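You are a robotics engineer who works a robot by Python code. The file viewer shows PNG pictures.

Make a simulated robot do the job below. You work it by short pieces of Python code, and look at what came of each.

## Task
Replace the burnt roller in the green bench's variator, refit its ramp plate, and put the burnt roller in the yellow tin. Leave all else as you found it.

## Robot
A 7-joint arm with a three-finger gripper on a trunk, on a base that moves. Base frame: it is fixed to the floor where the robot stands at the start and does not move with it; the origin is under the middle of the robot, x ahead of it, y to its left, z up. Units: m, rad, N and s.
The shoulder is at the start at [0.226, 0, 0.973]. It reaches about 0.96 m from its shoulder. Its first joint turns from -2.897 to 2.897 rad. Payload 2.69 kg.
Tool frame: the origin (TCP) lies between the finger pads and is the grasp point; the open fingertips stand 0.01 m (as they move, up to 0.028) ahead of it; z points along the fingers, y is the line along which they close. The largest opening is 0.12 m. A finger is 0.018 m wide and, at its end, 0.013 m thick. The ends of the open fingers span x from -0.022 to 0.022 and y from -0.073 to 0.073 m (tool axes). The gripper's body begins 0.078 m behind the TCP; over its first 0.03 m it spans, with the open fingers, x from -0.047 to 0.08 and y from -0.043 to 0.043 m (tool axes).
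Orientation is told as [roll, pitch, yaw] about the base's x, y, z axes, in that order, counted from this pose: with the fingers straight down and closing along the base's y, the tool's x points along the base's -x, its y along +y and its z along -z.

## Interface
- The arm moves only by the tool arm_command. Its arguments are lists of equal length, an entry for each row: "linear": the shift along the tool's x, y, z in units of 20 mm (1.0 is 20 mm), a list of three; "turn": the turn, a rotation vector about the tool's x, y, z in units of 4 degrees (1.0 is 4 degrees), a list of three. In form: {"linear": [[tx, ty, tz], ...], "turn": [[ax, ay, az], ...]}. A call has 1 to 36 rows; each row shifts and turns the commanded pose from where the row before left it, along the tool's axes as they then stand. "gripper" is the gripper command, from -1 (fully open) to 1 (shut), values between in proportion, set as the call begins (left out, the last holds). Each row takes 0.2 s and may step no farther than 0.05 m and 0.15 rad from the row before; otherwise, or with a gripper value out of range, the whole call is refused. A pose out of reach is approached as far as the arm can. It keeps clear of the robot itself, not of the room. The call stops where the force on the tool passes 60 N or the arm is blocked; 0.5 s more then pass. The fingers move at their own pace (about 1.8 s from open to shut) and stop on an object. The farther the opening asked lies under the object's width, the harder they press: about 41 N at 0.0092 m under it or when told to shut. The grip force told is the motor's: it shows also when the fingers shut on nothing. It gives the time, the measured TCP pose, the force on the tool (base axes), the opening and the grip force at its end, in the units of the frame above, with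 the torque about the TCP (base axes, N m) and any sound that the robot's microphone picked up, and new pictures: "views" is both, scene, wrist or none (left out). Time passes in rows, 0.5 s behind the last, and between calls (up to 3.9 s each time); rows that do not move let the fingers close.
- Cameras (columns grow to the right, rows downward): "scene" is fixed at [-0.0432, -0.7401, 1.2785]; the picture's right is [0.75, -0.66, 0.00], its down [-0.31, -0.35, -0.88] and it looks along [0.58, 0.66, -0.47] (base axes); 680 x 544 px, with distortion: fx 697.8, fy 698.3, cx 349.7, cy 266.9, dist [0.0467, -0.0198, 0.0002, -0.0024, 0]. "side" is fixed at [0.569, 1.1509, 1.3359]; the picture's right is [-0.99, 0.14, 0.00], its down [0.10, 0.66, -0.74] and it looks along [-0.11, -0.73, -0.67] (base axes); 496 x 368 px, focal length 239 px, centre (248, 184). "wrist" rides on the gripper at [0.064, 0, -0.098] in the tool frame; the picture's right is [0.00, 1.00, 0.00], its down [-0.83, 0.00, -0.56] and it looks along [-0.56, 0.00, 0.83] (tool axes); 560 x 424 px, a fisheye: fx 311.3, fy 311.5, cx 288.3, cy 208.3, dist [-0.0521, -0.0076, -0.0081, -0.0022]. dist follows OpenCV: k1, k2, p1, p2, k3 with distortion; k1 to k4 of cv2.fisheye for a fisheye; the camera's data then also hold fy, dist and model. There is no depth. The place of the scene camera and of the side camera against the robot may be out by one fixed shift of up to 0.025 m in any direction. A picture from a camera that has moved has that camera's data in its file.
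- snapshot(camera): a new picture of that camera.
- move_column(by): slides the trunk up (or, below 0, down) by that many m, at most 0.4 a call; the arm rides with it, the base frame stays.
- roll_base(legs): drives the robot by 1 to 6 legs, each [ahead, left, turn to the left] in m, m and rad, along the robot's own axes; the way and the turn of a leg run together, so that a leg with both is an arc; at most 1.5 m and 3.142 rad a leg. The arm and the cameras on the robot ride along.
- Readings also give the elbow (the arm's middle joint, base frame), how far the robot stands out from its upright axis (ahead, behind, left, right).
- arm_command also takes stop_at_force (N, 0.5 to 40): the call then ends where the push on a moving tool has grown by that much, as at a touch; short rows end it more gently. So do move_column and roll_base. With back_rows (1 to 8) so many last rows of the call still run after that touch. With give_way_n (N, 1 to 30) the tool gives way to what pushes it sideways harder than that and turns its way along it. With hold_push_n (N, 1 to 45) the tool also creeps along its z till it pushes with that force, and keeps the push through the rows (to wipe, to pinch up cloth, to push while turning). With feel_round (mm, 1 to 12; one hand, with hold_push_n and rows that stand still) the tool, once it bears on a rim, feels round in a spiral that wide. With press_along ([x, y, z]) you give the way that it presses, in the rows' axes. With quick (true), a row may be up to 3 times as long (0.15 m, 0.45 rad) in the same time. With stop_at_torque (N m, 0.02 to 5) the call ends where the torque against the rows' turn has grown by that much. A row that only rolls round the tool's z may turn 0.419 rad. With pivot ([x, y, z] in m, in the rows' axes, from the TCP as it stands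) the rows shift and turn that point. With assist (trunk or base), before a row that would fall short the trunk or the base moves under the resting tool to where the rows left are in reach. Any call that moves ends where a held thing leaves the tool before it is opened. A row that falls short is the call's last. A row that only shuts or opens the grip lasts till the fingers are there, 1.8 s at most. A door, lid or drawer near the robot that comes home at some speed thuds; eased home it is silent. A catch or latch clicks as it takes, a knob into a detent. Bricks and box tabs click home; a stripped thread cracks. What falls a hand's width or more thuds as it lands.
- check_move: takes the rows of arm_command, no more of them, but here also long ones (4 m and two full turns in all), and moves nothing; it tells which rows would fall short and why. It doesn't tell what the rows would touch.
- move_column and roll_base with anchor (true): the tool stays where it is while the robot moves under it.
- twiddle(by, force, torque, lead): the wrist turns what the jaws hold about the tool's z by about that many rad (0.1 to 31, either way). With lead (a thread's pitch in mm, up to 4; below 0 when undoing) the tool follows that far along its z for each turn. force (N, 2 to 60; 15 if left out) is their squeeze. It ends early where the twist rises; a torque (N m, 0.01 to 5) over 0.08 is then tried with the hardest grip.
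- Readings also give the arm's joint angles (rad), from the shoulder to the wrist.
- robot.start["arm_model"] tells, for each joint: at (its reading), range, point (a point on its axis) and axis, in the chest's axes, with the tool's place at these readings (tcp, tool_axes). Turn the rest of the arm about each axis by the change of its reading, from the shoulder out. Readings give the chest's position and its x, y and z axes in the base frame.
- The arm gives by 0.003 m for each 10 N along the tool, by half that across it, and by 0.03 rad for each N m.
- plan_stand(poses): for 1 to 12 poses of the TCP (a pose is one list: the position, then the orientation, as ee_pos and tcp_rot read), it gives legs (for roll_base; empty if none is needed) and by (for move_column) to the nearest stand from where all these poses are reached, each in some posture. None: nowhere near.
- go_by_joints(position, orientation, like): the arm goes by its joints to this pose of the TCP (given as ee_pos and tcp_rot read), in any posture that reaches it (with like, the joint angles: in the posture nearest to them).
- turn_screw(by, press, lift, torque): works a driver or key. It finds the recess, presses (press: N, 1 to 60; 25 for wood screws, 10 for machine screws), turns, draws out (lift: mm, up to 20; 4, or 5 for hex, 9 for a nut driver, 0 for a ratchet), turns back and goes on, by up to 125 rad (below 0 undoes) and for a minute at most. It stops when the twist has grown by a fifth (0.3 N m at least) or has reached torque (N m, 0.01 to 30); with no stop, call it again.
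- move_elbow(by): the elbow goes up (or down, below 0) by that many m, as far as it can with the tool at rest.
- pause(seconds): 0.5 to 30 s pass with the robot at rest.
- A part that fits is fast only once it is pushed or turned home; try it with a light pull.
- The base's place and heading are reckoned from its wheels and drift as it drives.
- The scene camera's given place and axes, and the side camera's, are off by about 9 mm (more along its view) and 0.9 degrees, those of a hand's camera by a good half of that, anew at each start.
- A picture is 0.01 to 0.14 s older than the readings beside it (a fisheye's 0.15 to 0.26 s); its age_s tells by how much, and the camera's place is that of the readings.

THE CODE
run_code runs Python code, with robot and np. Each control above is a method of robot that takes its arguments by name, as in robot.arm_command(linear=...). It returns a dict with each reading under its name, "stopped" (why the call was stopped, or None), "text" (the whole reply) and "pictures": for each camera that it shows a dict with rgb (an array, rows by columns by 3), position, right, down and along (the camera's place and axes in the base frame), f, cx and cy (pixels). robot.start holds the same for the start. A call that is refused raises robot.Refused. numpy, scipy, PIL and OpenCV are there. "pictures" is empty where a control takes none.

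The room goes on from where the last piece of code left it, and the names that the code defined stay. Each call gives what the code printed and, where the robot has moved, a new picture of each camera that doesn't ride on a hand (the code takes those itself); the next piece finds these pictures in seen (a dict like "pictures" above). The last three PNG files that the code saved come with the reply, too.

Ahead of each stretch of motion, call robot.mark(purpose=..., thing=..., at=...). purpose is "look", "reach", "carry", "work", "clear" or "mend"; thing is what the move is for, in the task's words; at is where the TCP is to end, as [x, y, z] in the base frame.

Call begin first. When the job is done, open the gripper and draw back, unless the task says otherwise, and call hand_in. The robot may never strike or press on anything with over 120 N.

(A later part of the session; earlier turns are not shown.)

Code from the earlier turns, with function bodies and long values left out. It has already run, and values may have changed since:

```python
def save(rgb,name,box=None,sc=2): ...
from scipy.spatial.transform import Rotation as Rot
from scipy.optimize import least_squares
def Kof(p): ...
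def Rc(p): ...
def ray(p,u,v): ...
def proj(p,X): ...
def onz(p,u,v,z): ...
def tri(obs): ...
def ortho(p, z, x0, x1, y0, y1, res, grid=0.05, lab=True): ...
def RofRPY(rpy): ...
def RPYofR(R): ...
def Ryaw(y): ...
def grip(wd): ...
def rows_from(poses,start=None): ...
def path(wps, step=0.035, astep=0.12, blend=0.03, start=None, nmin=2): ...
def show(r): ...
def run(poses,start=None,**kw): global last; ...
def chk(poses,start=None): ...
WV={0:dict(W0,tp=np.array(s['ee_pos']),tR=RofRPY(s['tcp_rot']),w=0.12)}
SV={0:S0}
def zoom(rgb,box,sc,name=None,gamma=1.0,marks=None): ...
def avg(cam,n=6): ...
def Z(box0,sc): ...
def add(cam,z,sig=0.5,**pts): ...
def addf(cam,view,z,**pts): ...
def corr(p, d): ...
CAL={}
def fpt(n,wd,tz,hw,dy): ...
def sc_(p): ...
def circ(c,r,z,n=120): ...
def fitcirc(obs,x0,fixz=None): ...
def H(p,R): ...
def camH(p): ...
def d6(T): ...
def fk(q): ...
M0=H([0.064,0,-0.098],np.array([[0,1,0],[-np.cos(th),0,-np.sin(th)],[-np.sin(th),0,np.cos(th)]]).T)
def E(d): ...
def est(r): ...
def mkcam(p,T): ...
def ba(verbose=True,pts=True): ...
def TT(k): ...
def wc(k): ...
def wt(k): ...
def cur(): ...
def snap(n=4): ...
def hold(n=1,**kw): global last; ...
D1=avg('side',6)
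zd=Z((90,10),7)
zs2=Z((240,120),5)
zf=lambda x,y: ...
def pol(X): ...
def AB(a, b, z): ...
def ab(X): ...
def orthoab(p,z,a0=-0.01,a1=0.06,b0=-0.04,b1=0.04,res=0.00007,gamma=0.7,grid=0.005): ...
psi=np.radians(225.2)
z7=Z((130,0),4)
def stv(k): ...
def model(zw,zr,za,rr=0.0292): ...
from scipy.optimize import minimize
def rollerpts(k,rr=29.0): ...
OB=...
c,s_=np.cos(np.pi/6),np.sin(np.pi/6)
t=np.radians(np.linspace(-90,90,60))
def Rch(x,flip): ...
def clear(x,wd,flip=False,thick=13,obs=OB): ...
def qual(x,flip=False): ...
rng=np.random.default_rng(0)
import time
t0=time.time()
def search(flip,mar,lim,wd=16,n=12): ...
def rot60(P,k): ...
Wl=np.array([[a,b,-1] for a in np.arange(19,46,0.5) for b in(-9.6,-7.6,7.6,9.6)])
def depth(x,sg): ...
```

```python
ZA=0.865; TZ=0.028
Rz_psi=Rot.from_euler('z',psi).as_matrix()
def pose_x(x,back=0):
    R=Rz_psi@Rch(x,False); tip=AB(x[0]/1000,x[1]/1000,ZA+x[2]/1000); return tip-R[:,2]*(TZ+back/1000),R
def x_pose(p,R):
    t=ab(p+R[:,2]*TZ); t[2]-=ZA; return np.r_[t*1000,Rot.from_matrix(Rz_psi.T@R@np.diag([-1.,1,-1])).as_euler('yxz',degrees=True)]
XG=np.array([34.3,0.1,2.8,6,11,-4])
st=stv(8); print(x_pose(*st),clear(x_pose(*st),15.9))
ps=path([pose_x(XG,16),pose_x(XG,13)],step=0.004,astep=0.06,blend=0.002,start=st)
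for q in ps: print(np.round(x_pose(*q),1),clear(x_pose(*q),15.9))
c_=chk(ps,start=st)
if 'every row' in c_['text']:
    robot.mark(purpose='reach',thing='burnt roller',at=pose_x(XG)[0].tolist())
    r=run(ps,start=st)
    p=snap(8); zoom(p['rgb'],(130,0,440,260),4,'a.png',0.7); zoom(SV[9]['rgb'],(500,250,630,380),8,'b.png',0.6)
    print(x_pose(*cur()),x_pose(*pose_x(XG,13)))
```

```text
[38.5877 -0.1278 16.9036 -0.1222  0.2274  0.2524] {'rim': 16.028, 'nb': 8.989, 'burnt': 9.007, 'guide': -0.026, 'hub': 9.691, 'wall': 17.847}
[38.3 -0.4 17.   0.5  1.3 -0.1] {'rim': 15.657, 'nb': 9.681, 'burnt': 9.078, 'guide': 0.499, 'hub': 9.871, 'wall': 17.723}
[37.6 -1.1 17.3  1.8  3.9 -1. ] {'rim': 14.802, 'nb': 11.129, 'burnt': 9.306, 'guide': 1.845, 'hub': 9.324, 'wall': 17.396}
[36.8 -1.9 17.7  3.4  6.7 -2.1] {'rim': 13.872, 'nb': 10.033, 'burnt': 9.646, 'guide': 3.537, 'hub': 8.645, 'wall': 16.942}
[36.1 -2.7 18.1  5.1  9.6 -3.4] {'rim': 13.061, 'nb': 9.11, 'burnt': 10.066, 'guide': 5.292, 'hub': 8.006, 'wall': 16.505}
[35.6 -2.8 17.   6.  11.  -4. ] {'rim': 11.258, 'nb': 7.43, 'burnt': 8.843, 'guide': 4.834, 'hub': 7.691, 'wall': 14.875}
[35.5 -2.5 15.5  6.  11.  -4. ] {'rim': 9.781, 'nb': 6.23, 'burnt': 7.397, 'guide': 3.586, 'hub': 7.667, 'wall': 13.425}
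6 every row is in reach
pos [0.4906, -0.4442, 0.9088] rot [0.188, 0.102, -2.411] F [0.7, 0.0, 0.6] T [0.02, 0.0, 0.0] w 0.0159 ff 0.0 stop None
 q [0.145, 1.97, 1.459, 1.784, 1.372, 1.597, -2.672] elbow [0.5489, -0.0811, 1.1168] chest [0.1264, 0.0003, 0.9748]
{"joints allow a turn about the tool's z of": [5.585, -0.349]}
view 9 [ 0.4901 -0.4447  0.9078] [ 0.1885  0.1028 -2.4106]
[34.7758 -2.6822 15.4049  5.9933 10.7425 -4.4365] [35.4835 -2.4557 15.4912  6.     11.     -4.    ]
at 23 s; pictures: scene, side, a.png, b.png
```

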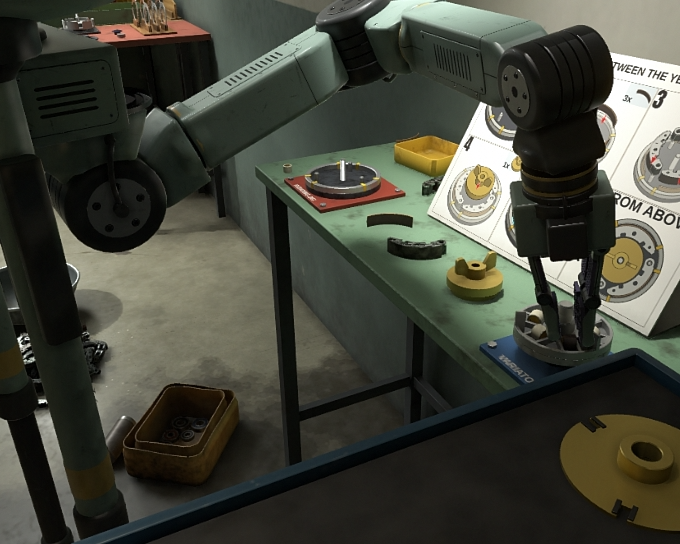

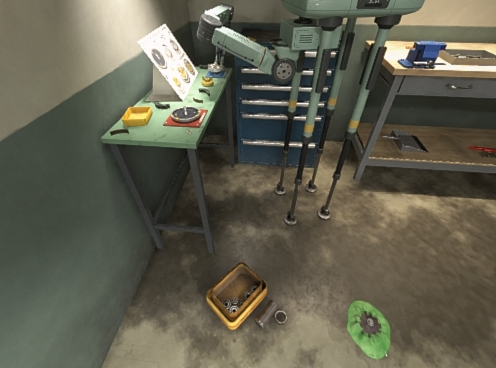

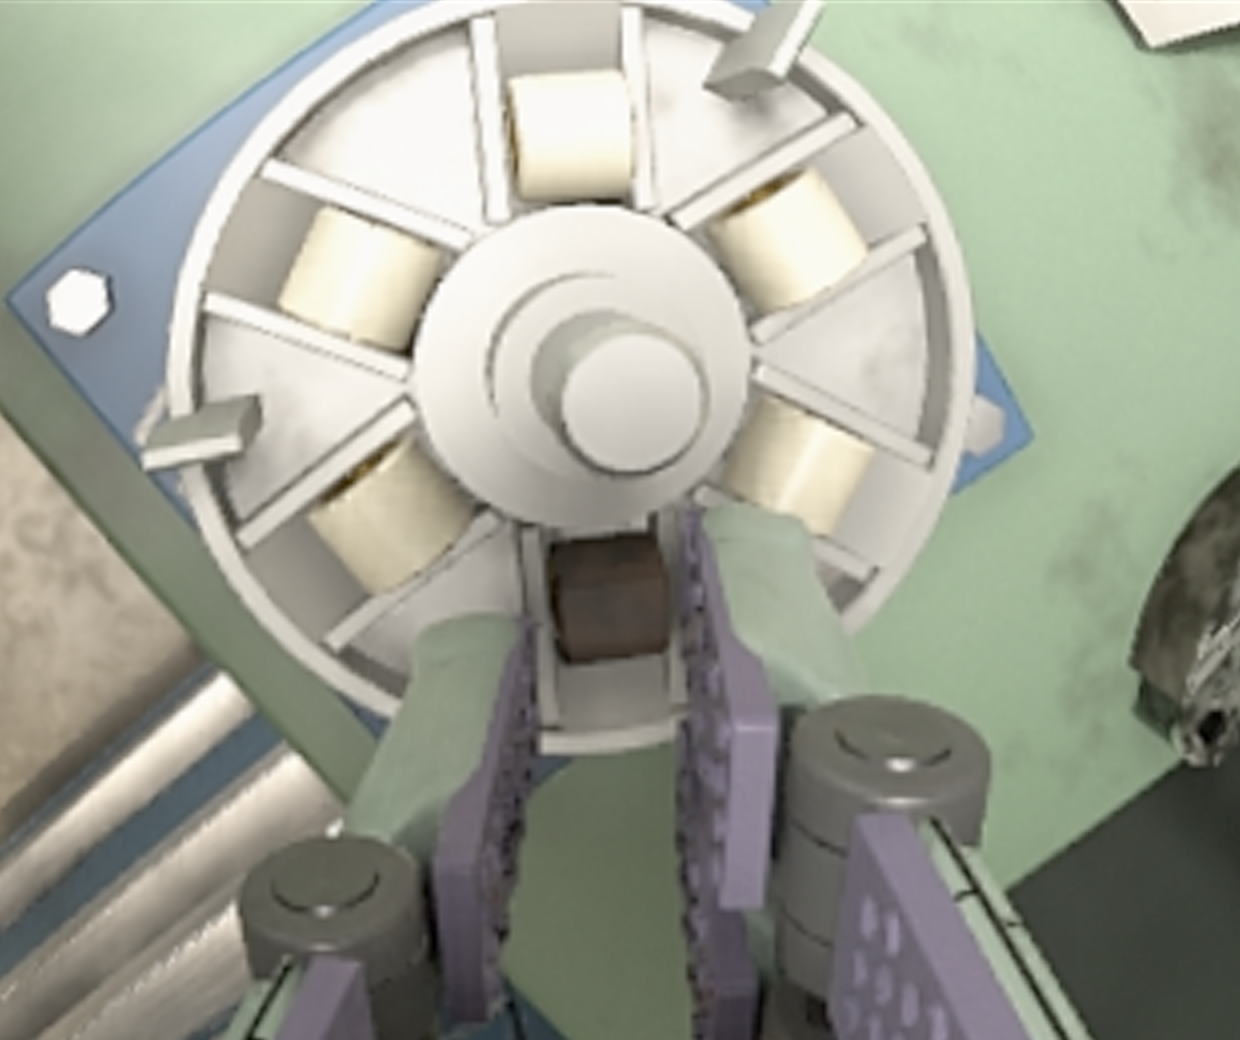

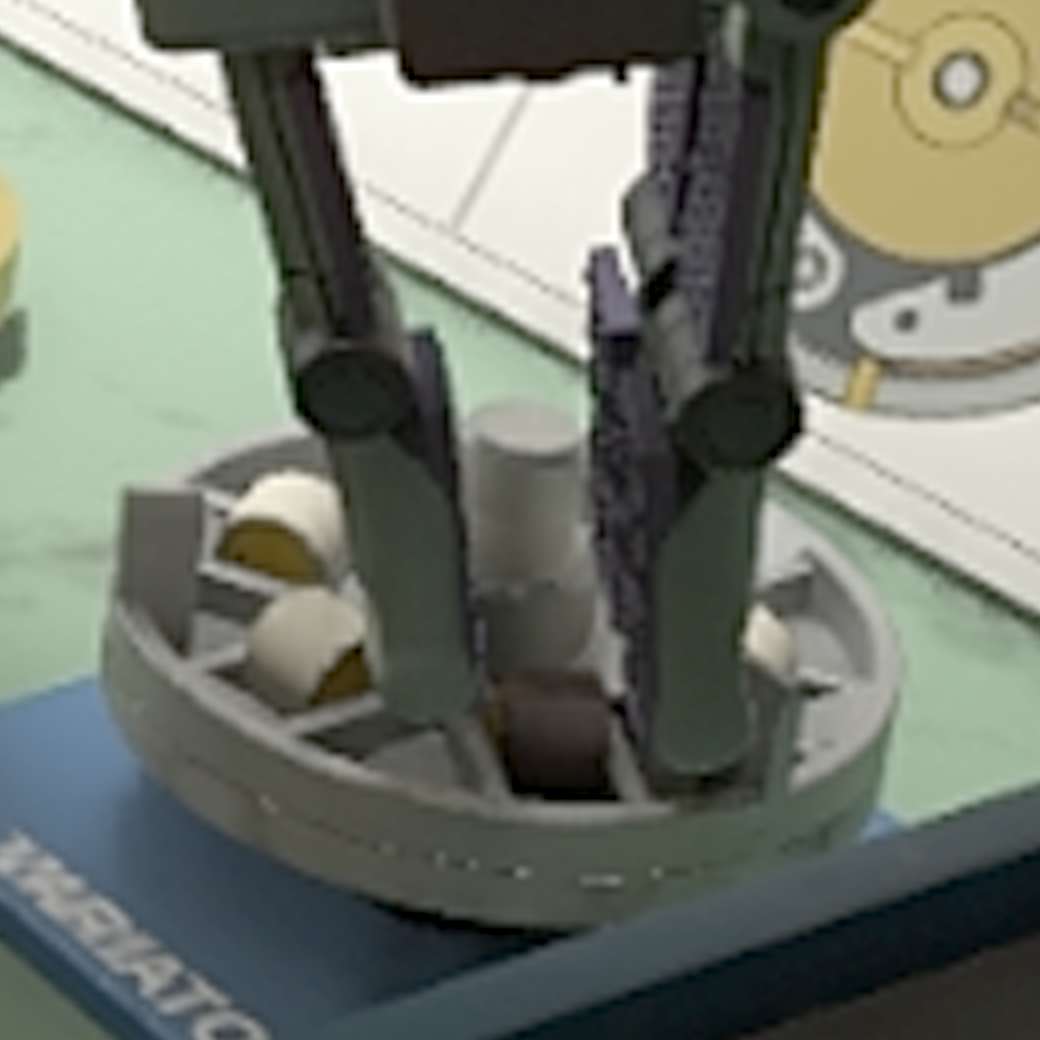

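```python
def pnp(k,z,verbose=True,**pts):
    X=np.array([CAL['X'][n] for n in pts]); U=np.array([z(*a) for a in pts.values()]); M=M0@E(CAL['W'])
    f=lambda d:np.r_[((proj(mkcam(WV[k],WV[k]['T']@E(d)@M),X)-U)/0.5).ravel(),d/([0.0015]*3+[0.003]*3)]
    o=least_squares(f,np.zeros(6),x_scale=0.001); CAL['v'][k]=o.x
    if verbose: print('pnp',o.x,'rms px',np.std(o.fun[:-6])*0.5)
P9=dict(bFL=(78,302),cFL=(7,298),shaft=(633,402),g2o=(143,461),g2i=(242,441),wA=(550,726),wC=(330,645),wD=(241,540),wE=(873,575),wF=(930,461),wG=(923,232),shR=(1152,48))
pnp(9,z7,**P9); add(9,z7,**P9)
st=stv(9); print(x_pose(*st))
ps=path([pose_x(XG,9),pose_x(XG,-0.3)],step=0.0016,astep=0.06,blend=0.001,start=st)
r=run(ps,start=st,stop_at_force=3.5)
p=snap(8); zoom(p['rgb'],(130,0,440,260),4,'a.png',0.7); zoom(SV[10]['rgb'],(500,250,630,380),8,'b.png',0.6)
print(x_pose(*cur()))
```

```text
pnp [-0.0003 -0.0003  0.0001 -0.0002  0.0011  0.0005] rms px 0.534662163971129
[35.0435 -2.9481 15.1882  6.0589 10.7524 -4.4655]
pos [0.4943, -0.4462, 0.8963] rot [0.199, 0.104, -2.402] F [0.3, 0.1, 0.6] T [-0.01, -0.02, -0.01] w 0.0159 ff 0.0 stop stopped in row 10: the force on the tool changed by as much as was asked; the commanded pose now lies on the row's line, as far along as the tool got
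 q [0.145, 1.96, 1.48, 1.794, 1.395, 1.576, -2.686] elbow [0.5491, -0.0845, 1.1163] chest [0.1264, 0.0003, 0.9747]
{"joints allow a turn about the tool's z of": [5.585, -0.349], 'stopped in row 10': "the force on the tool changed by as much as was asked; the commanded pose now lies on the row's line, as far along as the tool got"}
view 10 [ 0.4934 -0.4465  0.8961] [ 0.1984  0.1041 -2.4015]
[33.6224  1.1536  3.7696  6.0828 11.3049 -3.9907]
at 26 s; pictures: scene, side, a.png, b.png
```

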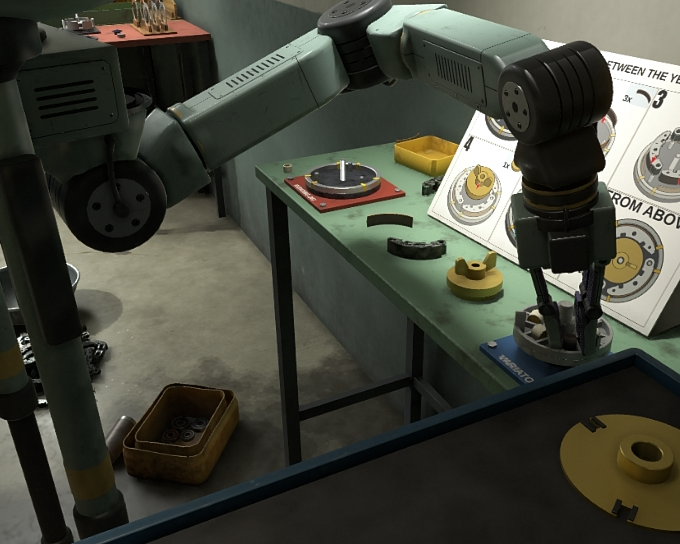

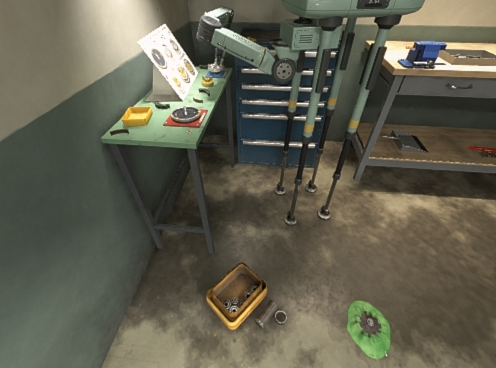

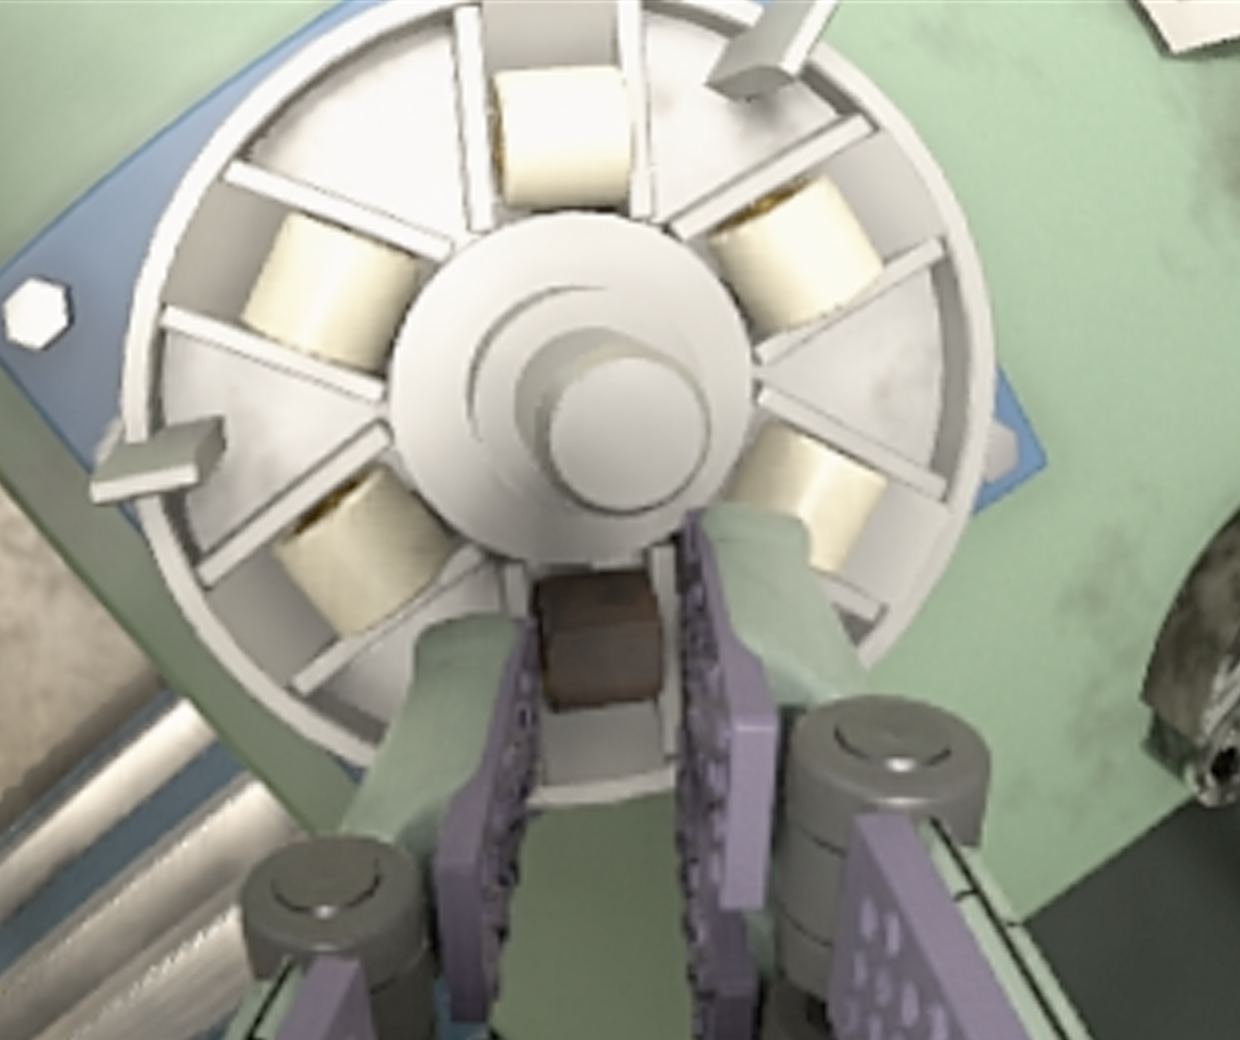

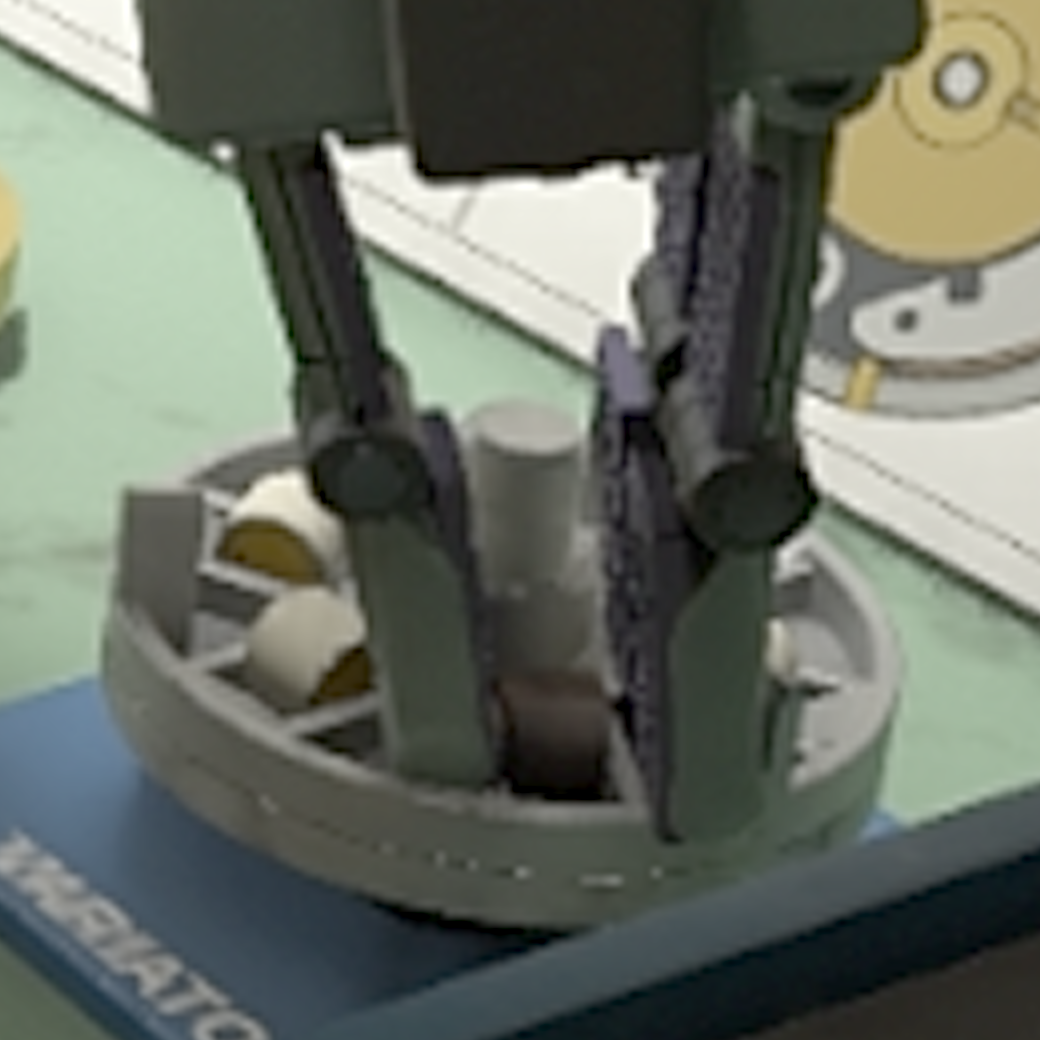

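```python
P10=dict(bFL=(36,314),shaft=(628,433),g2o=(92,494),g2i=(196,474),wB=(671,749),wC=(297,690),wD=(203,578),wE=(883,613),wF=(945,491),wG=(939,246),shR=(1174,54))
pnp(10,z7,**P10); add(10,z7,**P10)
st=stv(10); x=x_pose(*st); print(x,clear(x,15.9),depth(x,1),depth(x,-1))
for d in([0.5,-1,-0.6],[0.5,-1,-0.9],[0.2,-0.9,-0.8]):
    y=x.copy(); y[:3]+=d; print(y,clear(y,15.9),clear(y,12.8),depth(y,1),depth(y,-1))
zoom(WV[10]['rgb'],(240,110,330,210),10,'a.png',0.6)
```

```text
pnp [-0.0007 -0.0007  0.0003 -0.0003  0.0005 -0.0012] rms px 0.6183799117216362
[34.2701  0.5122  3.2182  6.0998 11.3275 -3.9251] {'rim': 0.083, 'nb': 0.896, 'burnt': 0.417, 'guide': 0.622, 'hub': 3.872, 'wall': 1.31} (np.float64(2.9835105713259145), np.float64(5.1830709377793385)) (np.float64(5.5640292163861815), np.float64(4.56891119510054))
[34.7701 -0.4878  2.6182  6.0998 11.3275 -3.9251] {'rim': -0.731, 'nb': 0.56, 'burnt': 0.356, 'guide': 1.731, 'hub': 3.747, 'wall': 0.923} {'rim': -0.198, 'nb': 0.736, 'burnt': -1.176, 'guide': 2.567, 'hub': 2.984, 'wall': 0.923} (np.float64(3.3261945914351756), np.float64(5.789545683163172)) (np.float64(5.94730823384586), np.float64(5.175385940484373))
[34.7701 -0.4878  2.3182  6.0998 11.3275 -3.9251] {'rim': -0.77, 'nb': 0.273, 'burnt': 0.297, 'guide': 1.722, 'hub': 3.741, 'wall': 0.631} {'rim': -0.235, 'nb': 0.468, 'burnt': -1.225, 'guide': 2.572, 'hub': 2.979, 'wall': 0.631} (np.float64(3.618685358445462), np.float64(5.820802863760067)) (np.float64(6.240980843617817), np.float64(5.206643121081268))
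[34.4701 -0.3878  2.4182  6.0998 11.3275 -3.9251] {'rim': -0.457, 'nb': 0.317, 'burnt': 0.396, 'guide': 1.481, 'hub': 3.538, 'wall': 0.727} {'rim': -0.022, 'nb': 0.49, 'burnt': -1.126, 'guide': 2.745, 'hub': 2.75, 'wall': 0.727} (np.float64(3.569193055174586), np.float64(5.507629101611647)) (np.float64(6.174227690927804), np.float64(4.893469358932848))
at 26 s; pictures: a.png
```

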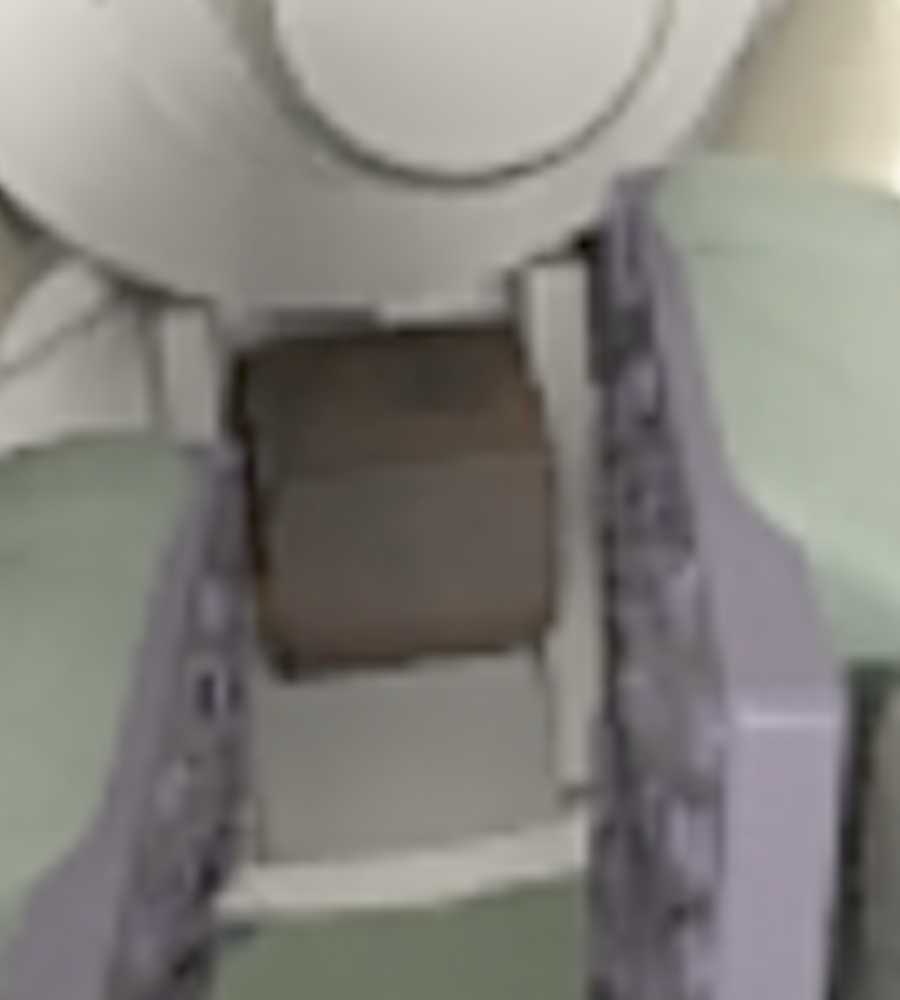

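```python
y=x.copy(); y[:3]+=[0,-0.6,0]
r=run([pose_x(y)]*4,start=st,gripper=grip(0.009))
p=snap(6); zoom(p['rgb'],(240,110,330,210),10,'a.png',0.6); zoom(SV[11]['rgb'],(530,290,610,370),12,'b.png',0.6)
print(x_pose(*cur()))
```

```text
pos [0.4927, -0.4464, 0.8975] rot [0.199, 0.106, -2.402] F [0.2, 0.9, -0.2] T [0.02, -0.02, 0.04] w 0.0137 ff 16.3 stop None
 q [0.147, 1.96, 1.482, 1.796, 1.396, 1.576, -2.688] elbow [0.5491, -0.0845, 1.1163] chest [0.1264, 0.0003, 0.9748]
{'mean force': [0.38, 0.36, -0.33], "joints allow a turn about the tool's z of": [5.585, -0.349]}
view 11 [ 0.4922 -0.4466  0.8958] [ 0.1981  0.1062 -2.4023]
[34.4147  0.3984  3.4535  6.2062 11.2862 -4.0604]
at 27 s; pictures: scene, side, a.png, b.png
```

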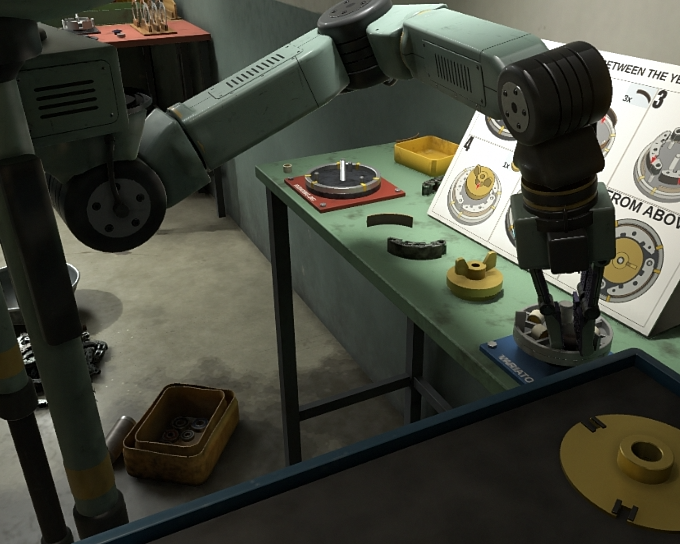

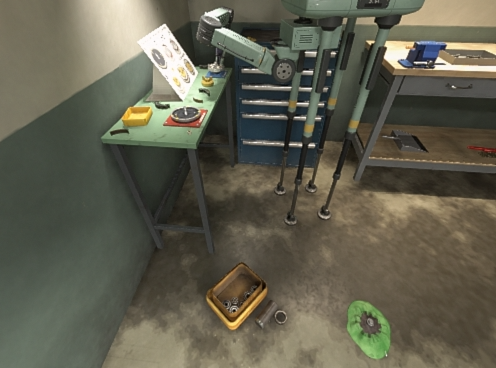

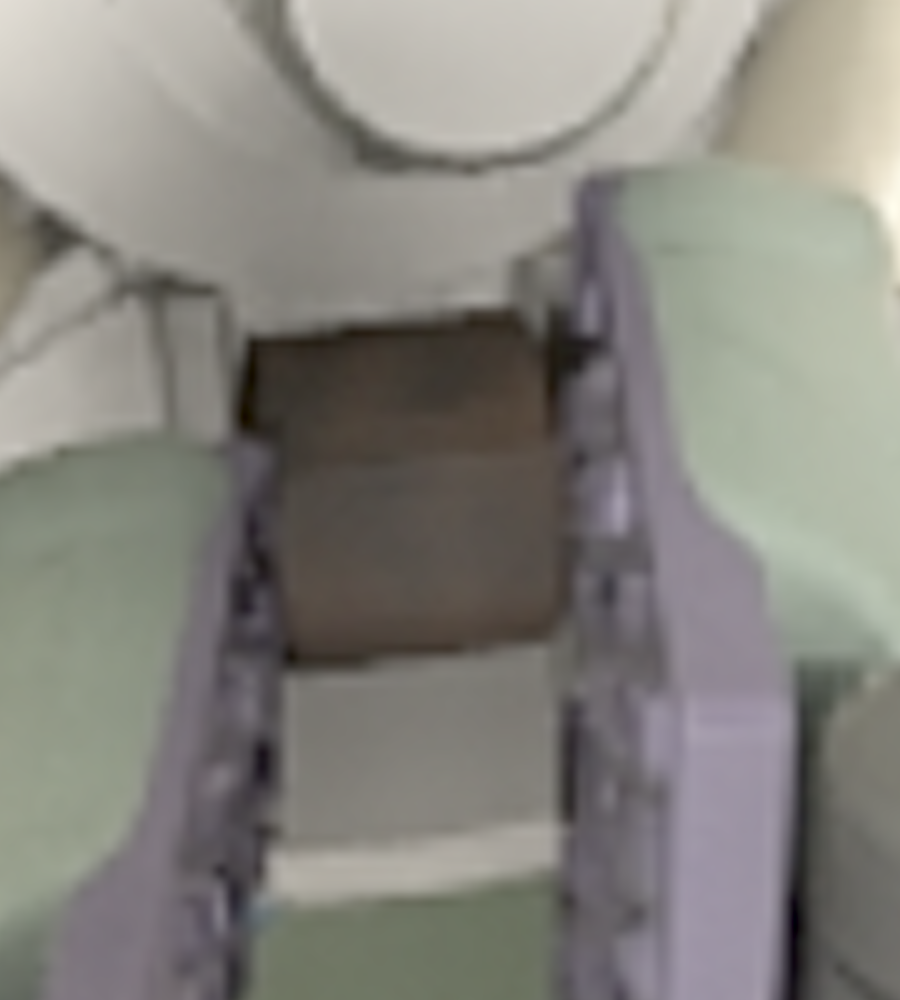

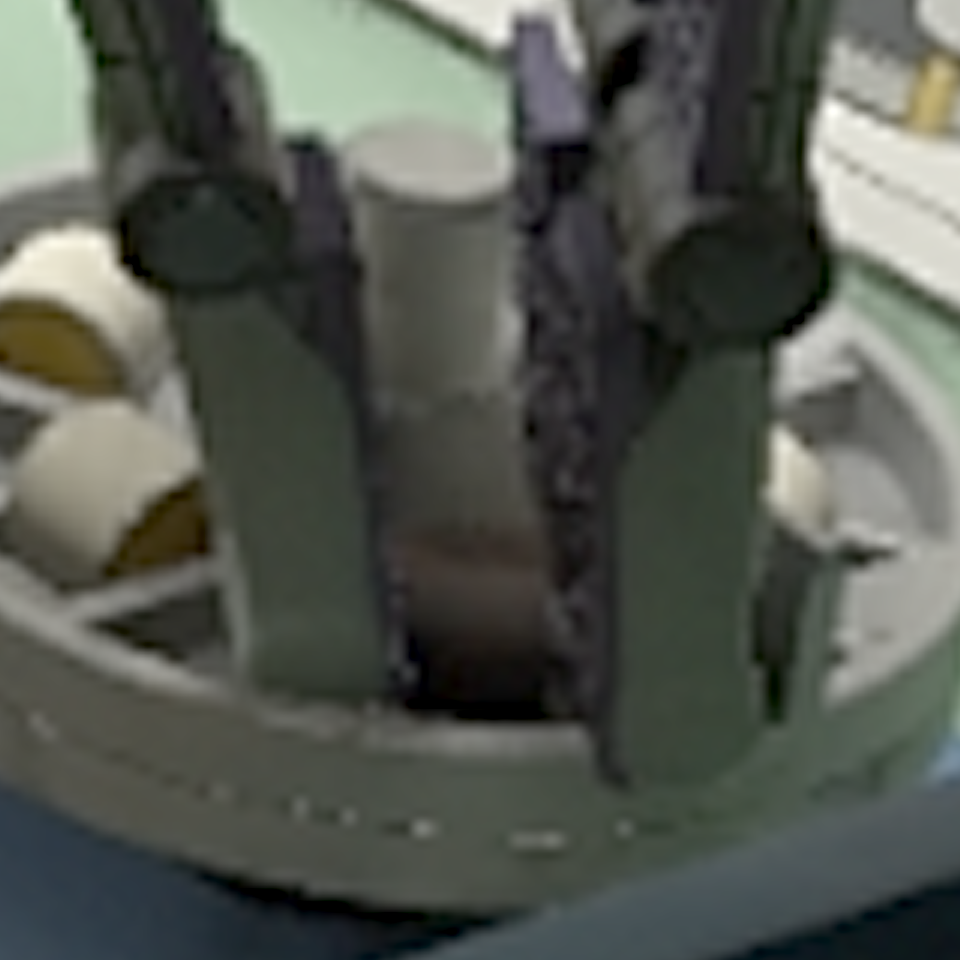

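```python
cs=sc_(SV[6]); cd=corr(D1,CAL['D'])
TIN=[tri([(cs,*zs2(*a)),(cd,*zd(*b))]) for a,b in[((772,122),(386,764)),((965,195),(423,675)),((945,75),(219,762))]]
print(TIN)
tinc=(TIN[1][0]+TIN[2][0])/2; print(tinc)
robot.mark(purpose='carry',thing='burnt roller',at=[tinc[0],tinc[1],0.87])
st=pose_x(y)
ps=path([pose_x(y+[0.2,-0.8,3,0,0,0]),pose_x(y+[0.7,-1.3,10,0,0,0]),pose_x(y+[1.5,-3,22,0,0,0])],step=0.0025,blend=0.001,start=st)
r=run(ps,start=st)
p=snap(6); zoom(p['rgb'],(220,80,350,210),8,'a.png',0.6); zoom(SV[12]['rgb'],(510,270,620,370),10,'b.png',0.6)
```

```text
[(array([0.8569, 0.1723, 0.8507]), [0.0031, 0.0031]), (array([0.8478, 0.0617, 0.8531]), [0.0006, 0.0006]), (array([0.9504, 0.1668, 0.8537]), [0.0004, 0.0004])]
[0.8991 0.1143 0.8534]
pos [0.4901, -0.4456, 0.9188] rot [0.199, 0.106, -2.402] F [-0.2, -0.5, -0.4] T [0.02, 0.0, 0.01] w 0.0133 ff 15.8 stop None
 q [0.154, 1.93, 1.407, 1.777, 1.408, 1.66, -2.686] elbow [0.5526, -0.085, 1.1065] chest [0.1257, 0.0006, 0.9749]
{"joints allow a turn about the tool's z of": [5.585, -0.349]}
view 12 [ 0.4898 -0.4453  0.9172] [ 0.1972  0.1058 -2.4022]
at 30 s; pictures: scene, side, a.png, b.png
```

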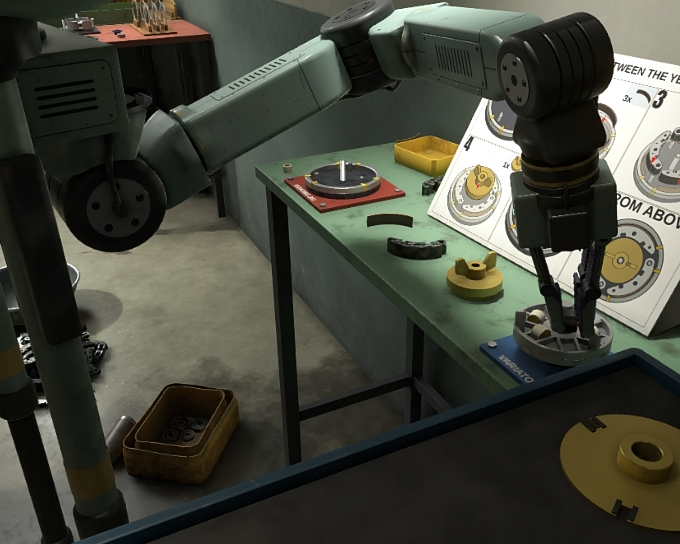

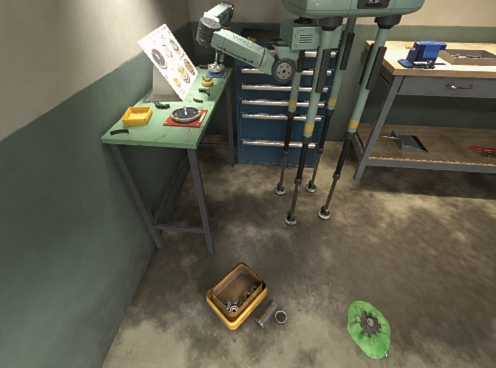

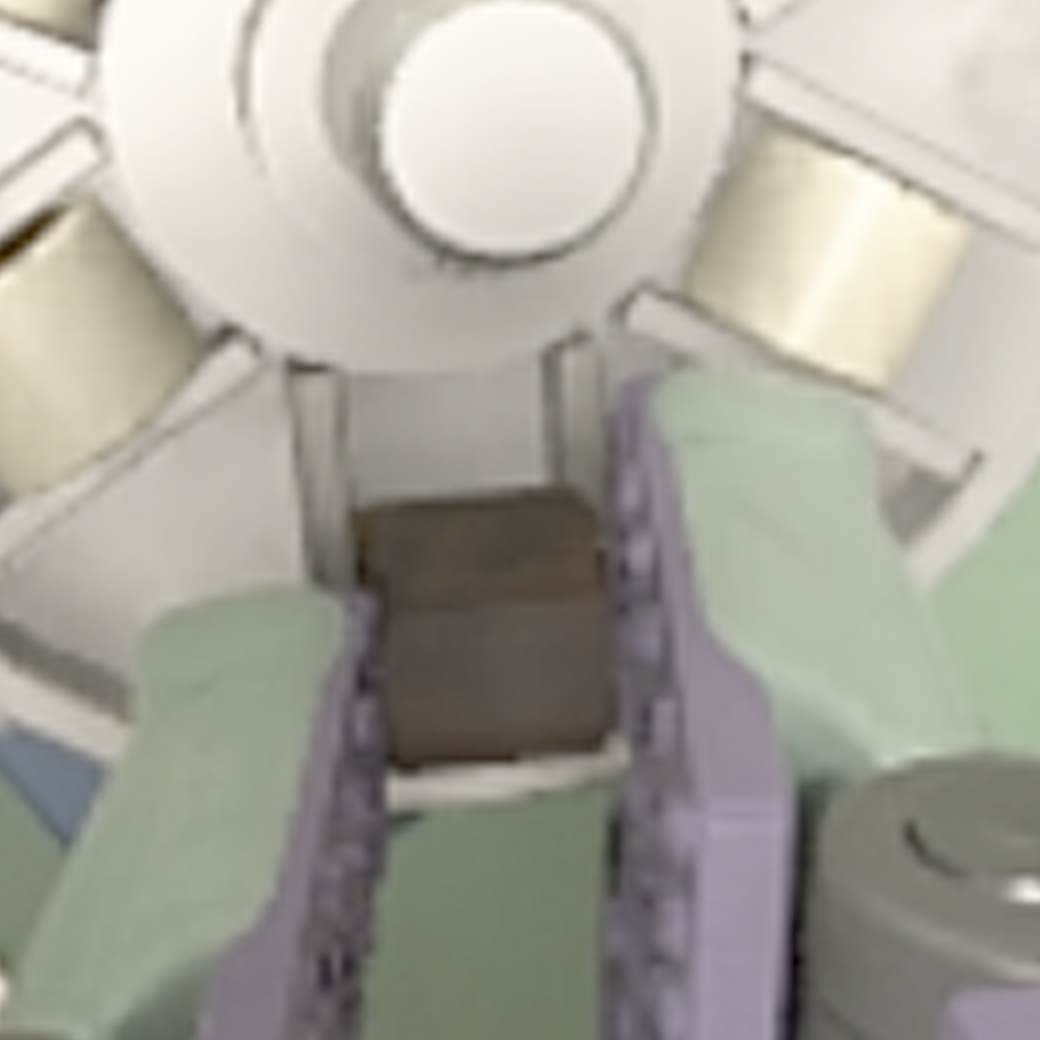

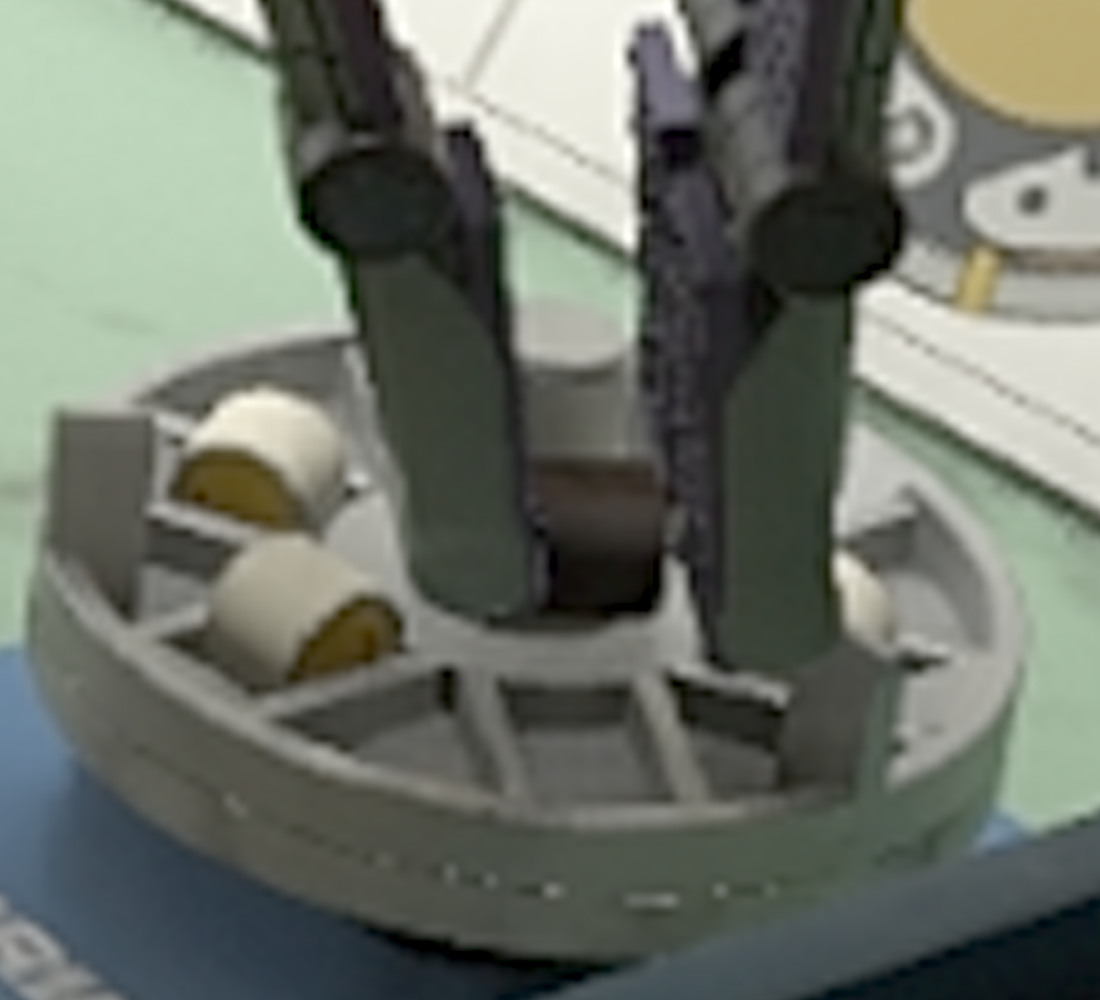

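```python
print('wall foot',[onz(cd,*a,0) for a in[(103,367),(152,258)]],[onz(cs,*a,0) for a in[(228,213),(272,272)]])
NR=np.array([0.6735,0.2696])
def Rtilt(g,b): return Ryaw(np.radians(g))@Rot.from_euler('y',np.radians(b)).as_matrix()
print(Rtilt(165,75))
for g in(165,150,135,120,75):
    Rg=Ryaw(np.radians(g)); Rt=Ryaw(np.radians(min(g,110)))
    w_=[([0.52,-0.40,0.945],Ryaw(np.radians(215))),([0.63,-0.10,0.94],Ryaw(np.radians(150))),([0.71,0.07,0.94],Ryaw(np.radians(120))),([0.895,0.114,0.93],Rt),([0.895,0.114,0.865],Rt),([0.895,0.114,0.92],Rt),([*NR,0.91],Rg),([*NR,0.855],Rg),([*NR,0.87],Rtilt(g,35)),(np.array([*NR,0.836])-0.028*Rtilt(g,75)[:,2],Rtilt(g,75))]
    print(g,end=' '); chk(w_)
```

```text
wall foot [array([1.1801, 0.8314, 0.    ]), array([1.035 , 0.3078, 0.    ])] [array([1.4701, 1.8702, 0.    ]), array([1.28  , 1.2573, 0.    ])]
[[ 0.25   -0.2588  0.933 ]
 [-0.067  -0.9659 -0.25  ]
 [ 0.9659  0.     -0.2588]]
165 10 every row is in reach
150 10 every row is in reach
135 10 every row is in reach
120 10 every row is in reach
75 10 would fall short: row 10 (row 10: joint 6 at its end (1 is at the shoulder); short by 0.016 m and 0.279 rad; no clear posture reaches the last pose from here; it does with the base 0.071 m ahead and 0.071 to the left; it does with the tool turned by [-0.035, -0.122, 0.506] rad about the base axes; with assist the robot looks for a place from which the rows are in reach)
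at 30 s; pictures: scene, side
```

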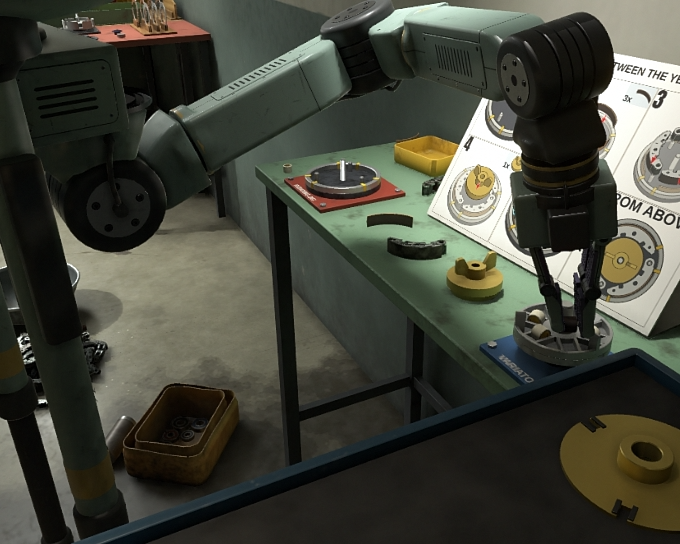

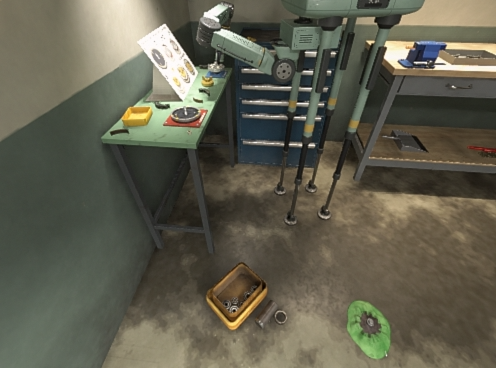

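```python
lean=Rot.from_rotvec(np.radians(-10)*np.array([0.259,0.966,0])).as_matrix()
RT=lean@Ryaw(np.radians(115)); print(RT[:,2])
p0,Rr=cur()
w_=[(p0+[0,0.003,0.028],Rr),([0.535,-0.35,0.945],Ryaw(np.radians(205))),([0.63,-0.10,0.935],Ryaw(np.radians(160))),([0.70,0.065,0.935],lean@Ryaw(np.radians(130))),([0.885,0.115,0.918],RT)]
ps=path(w_,step=0.028,astep=0.11,blend=0.02); c_=chk(ps)
if 'every row' in c_['text']:
    r=run(ps)
    p=snap(6); save(p['rgb'],'a.png'); zoom(SV[13]['rgb'],(360,60,480,190),8,'b.png',0.7)
```

```text
[ 0.1677 -0.045  -0.9848]
29 every row is in reach
pos [0.8844, 0.1134, 0.9166] rot [-0.133, 0.113, 2.001] F [-0.5, -1.2, 0.4] T [-0.01, 0.02, -0.02] w 0.0133 ff 15.3 stop None
 q [-0.744, 1.777, 1.384, 1.066, 1.492, 1.658, 0.78] elbow [0.5082, 0.2096, 1.0519] chest [0.1263, 0.0002, 0.9732]
{"joints allow a turn about the tool's z of": [2.094, -3.84]}
view 13 [0.8847 0.1141 0.9172] [-0.1336  0.1127  2.0025]
at 36 s; pictures: scene, side, a.png, b.png
```

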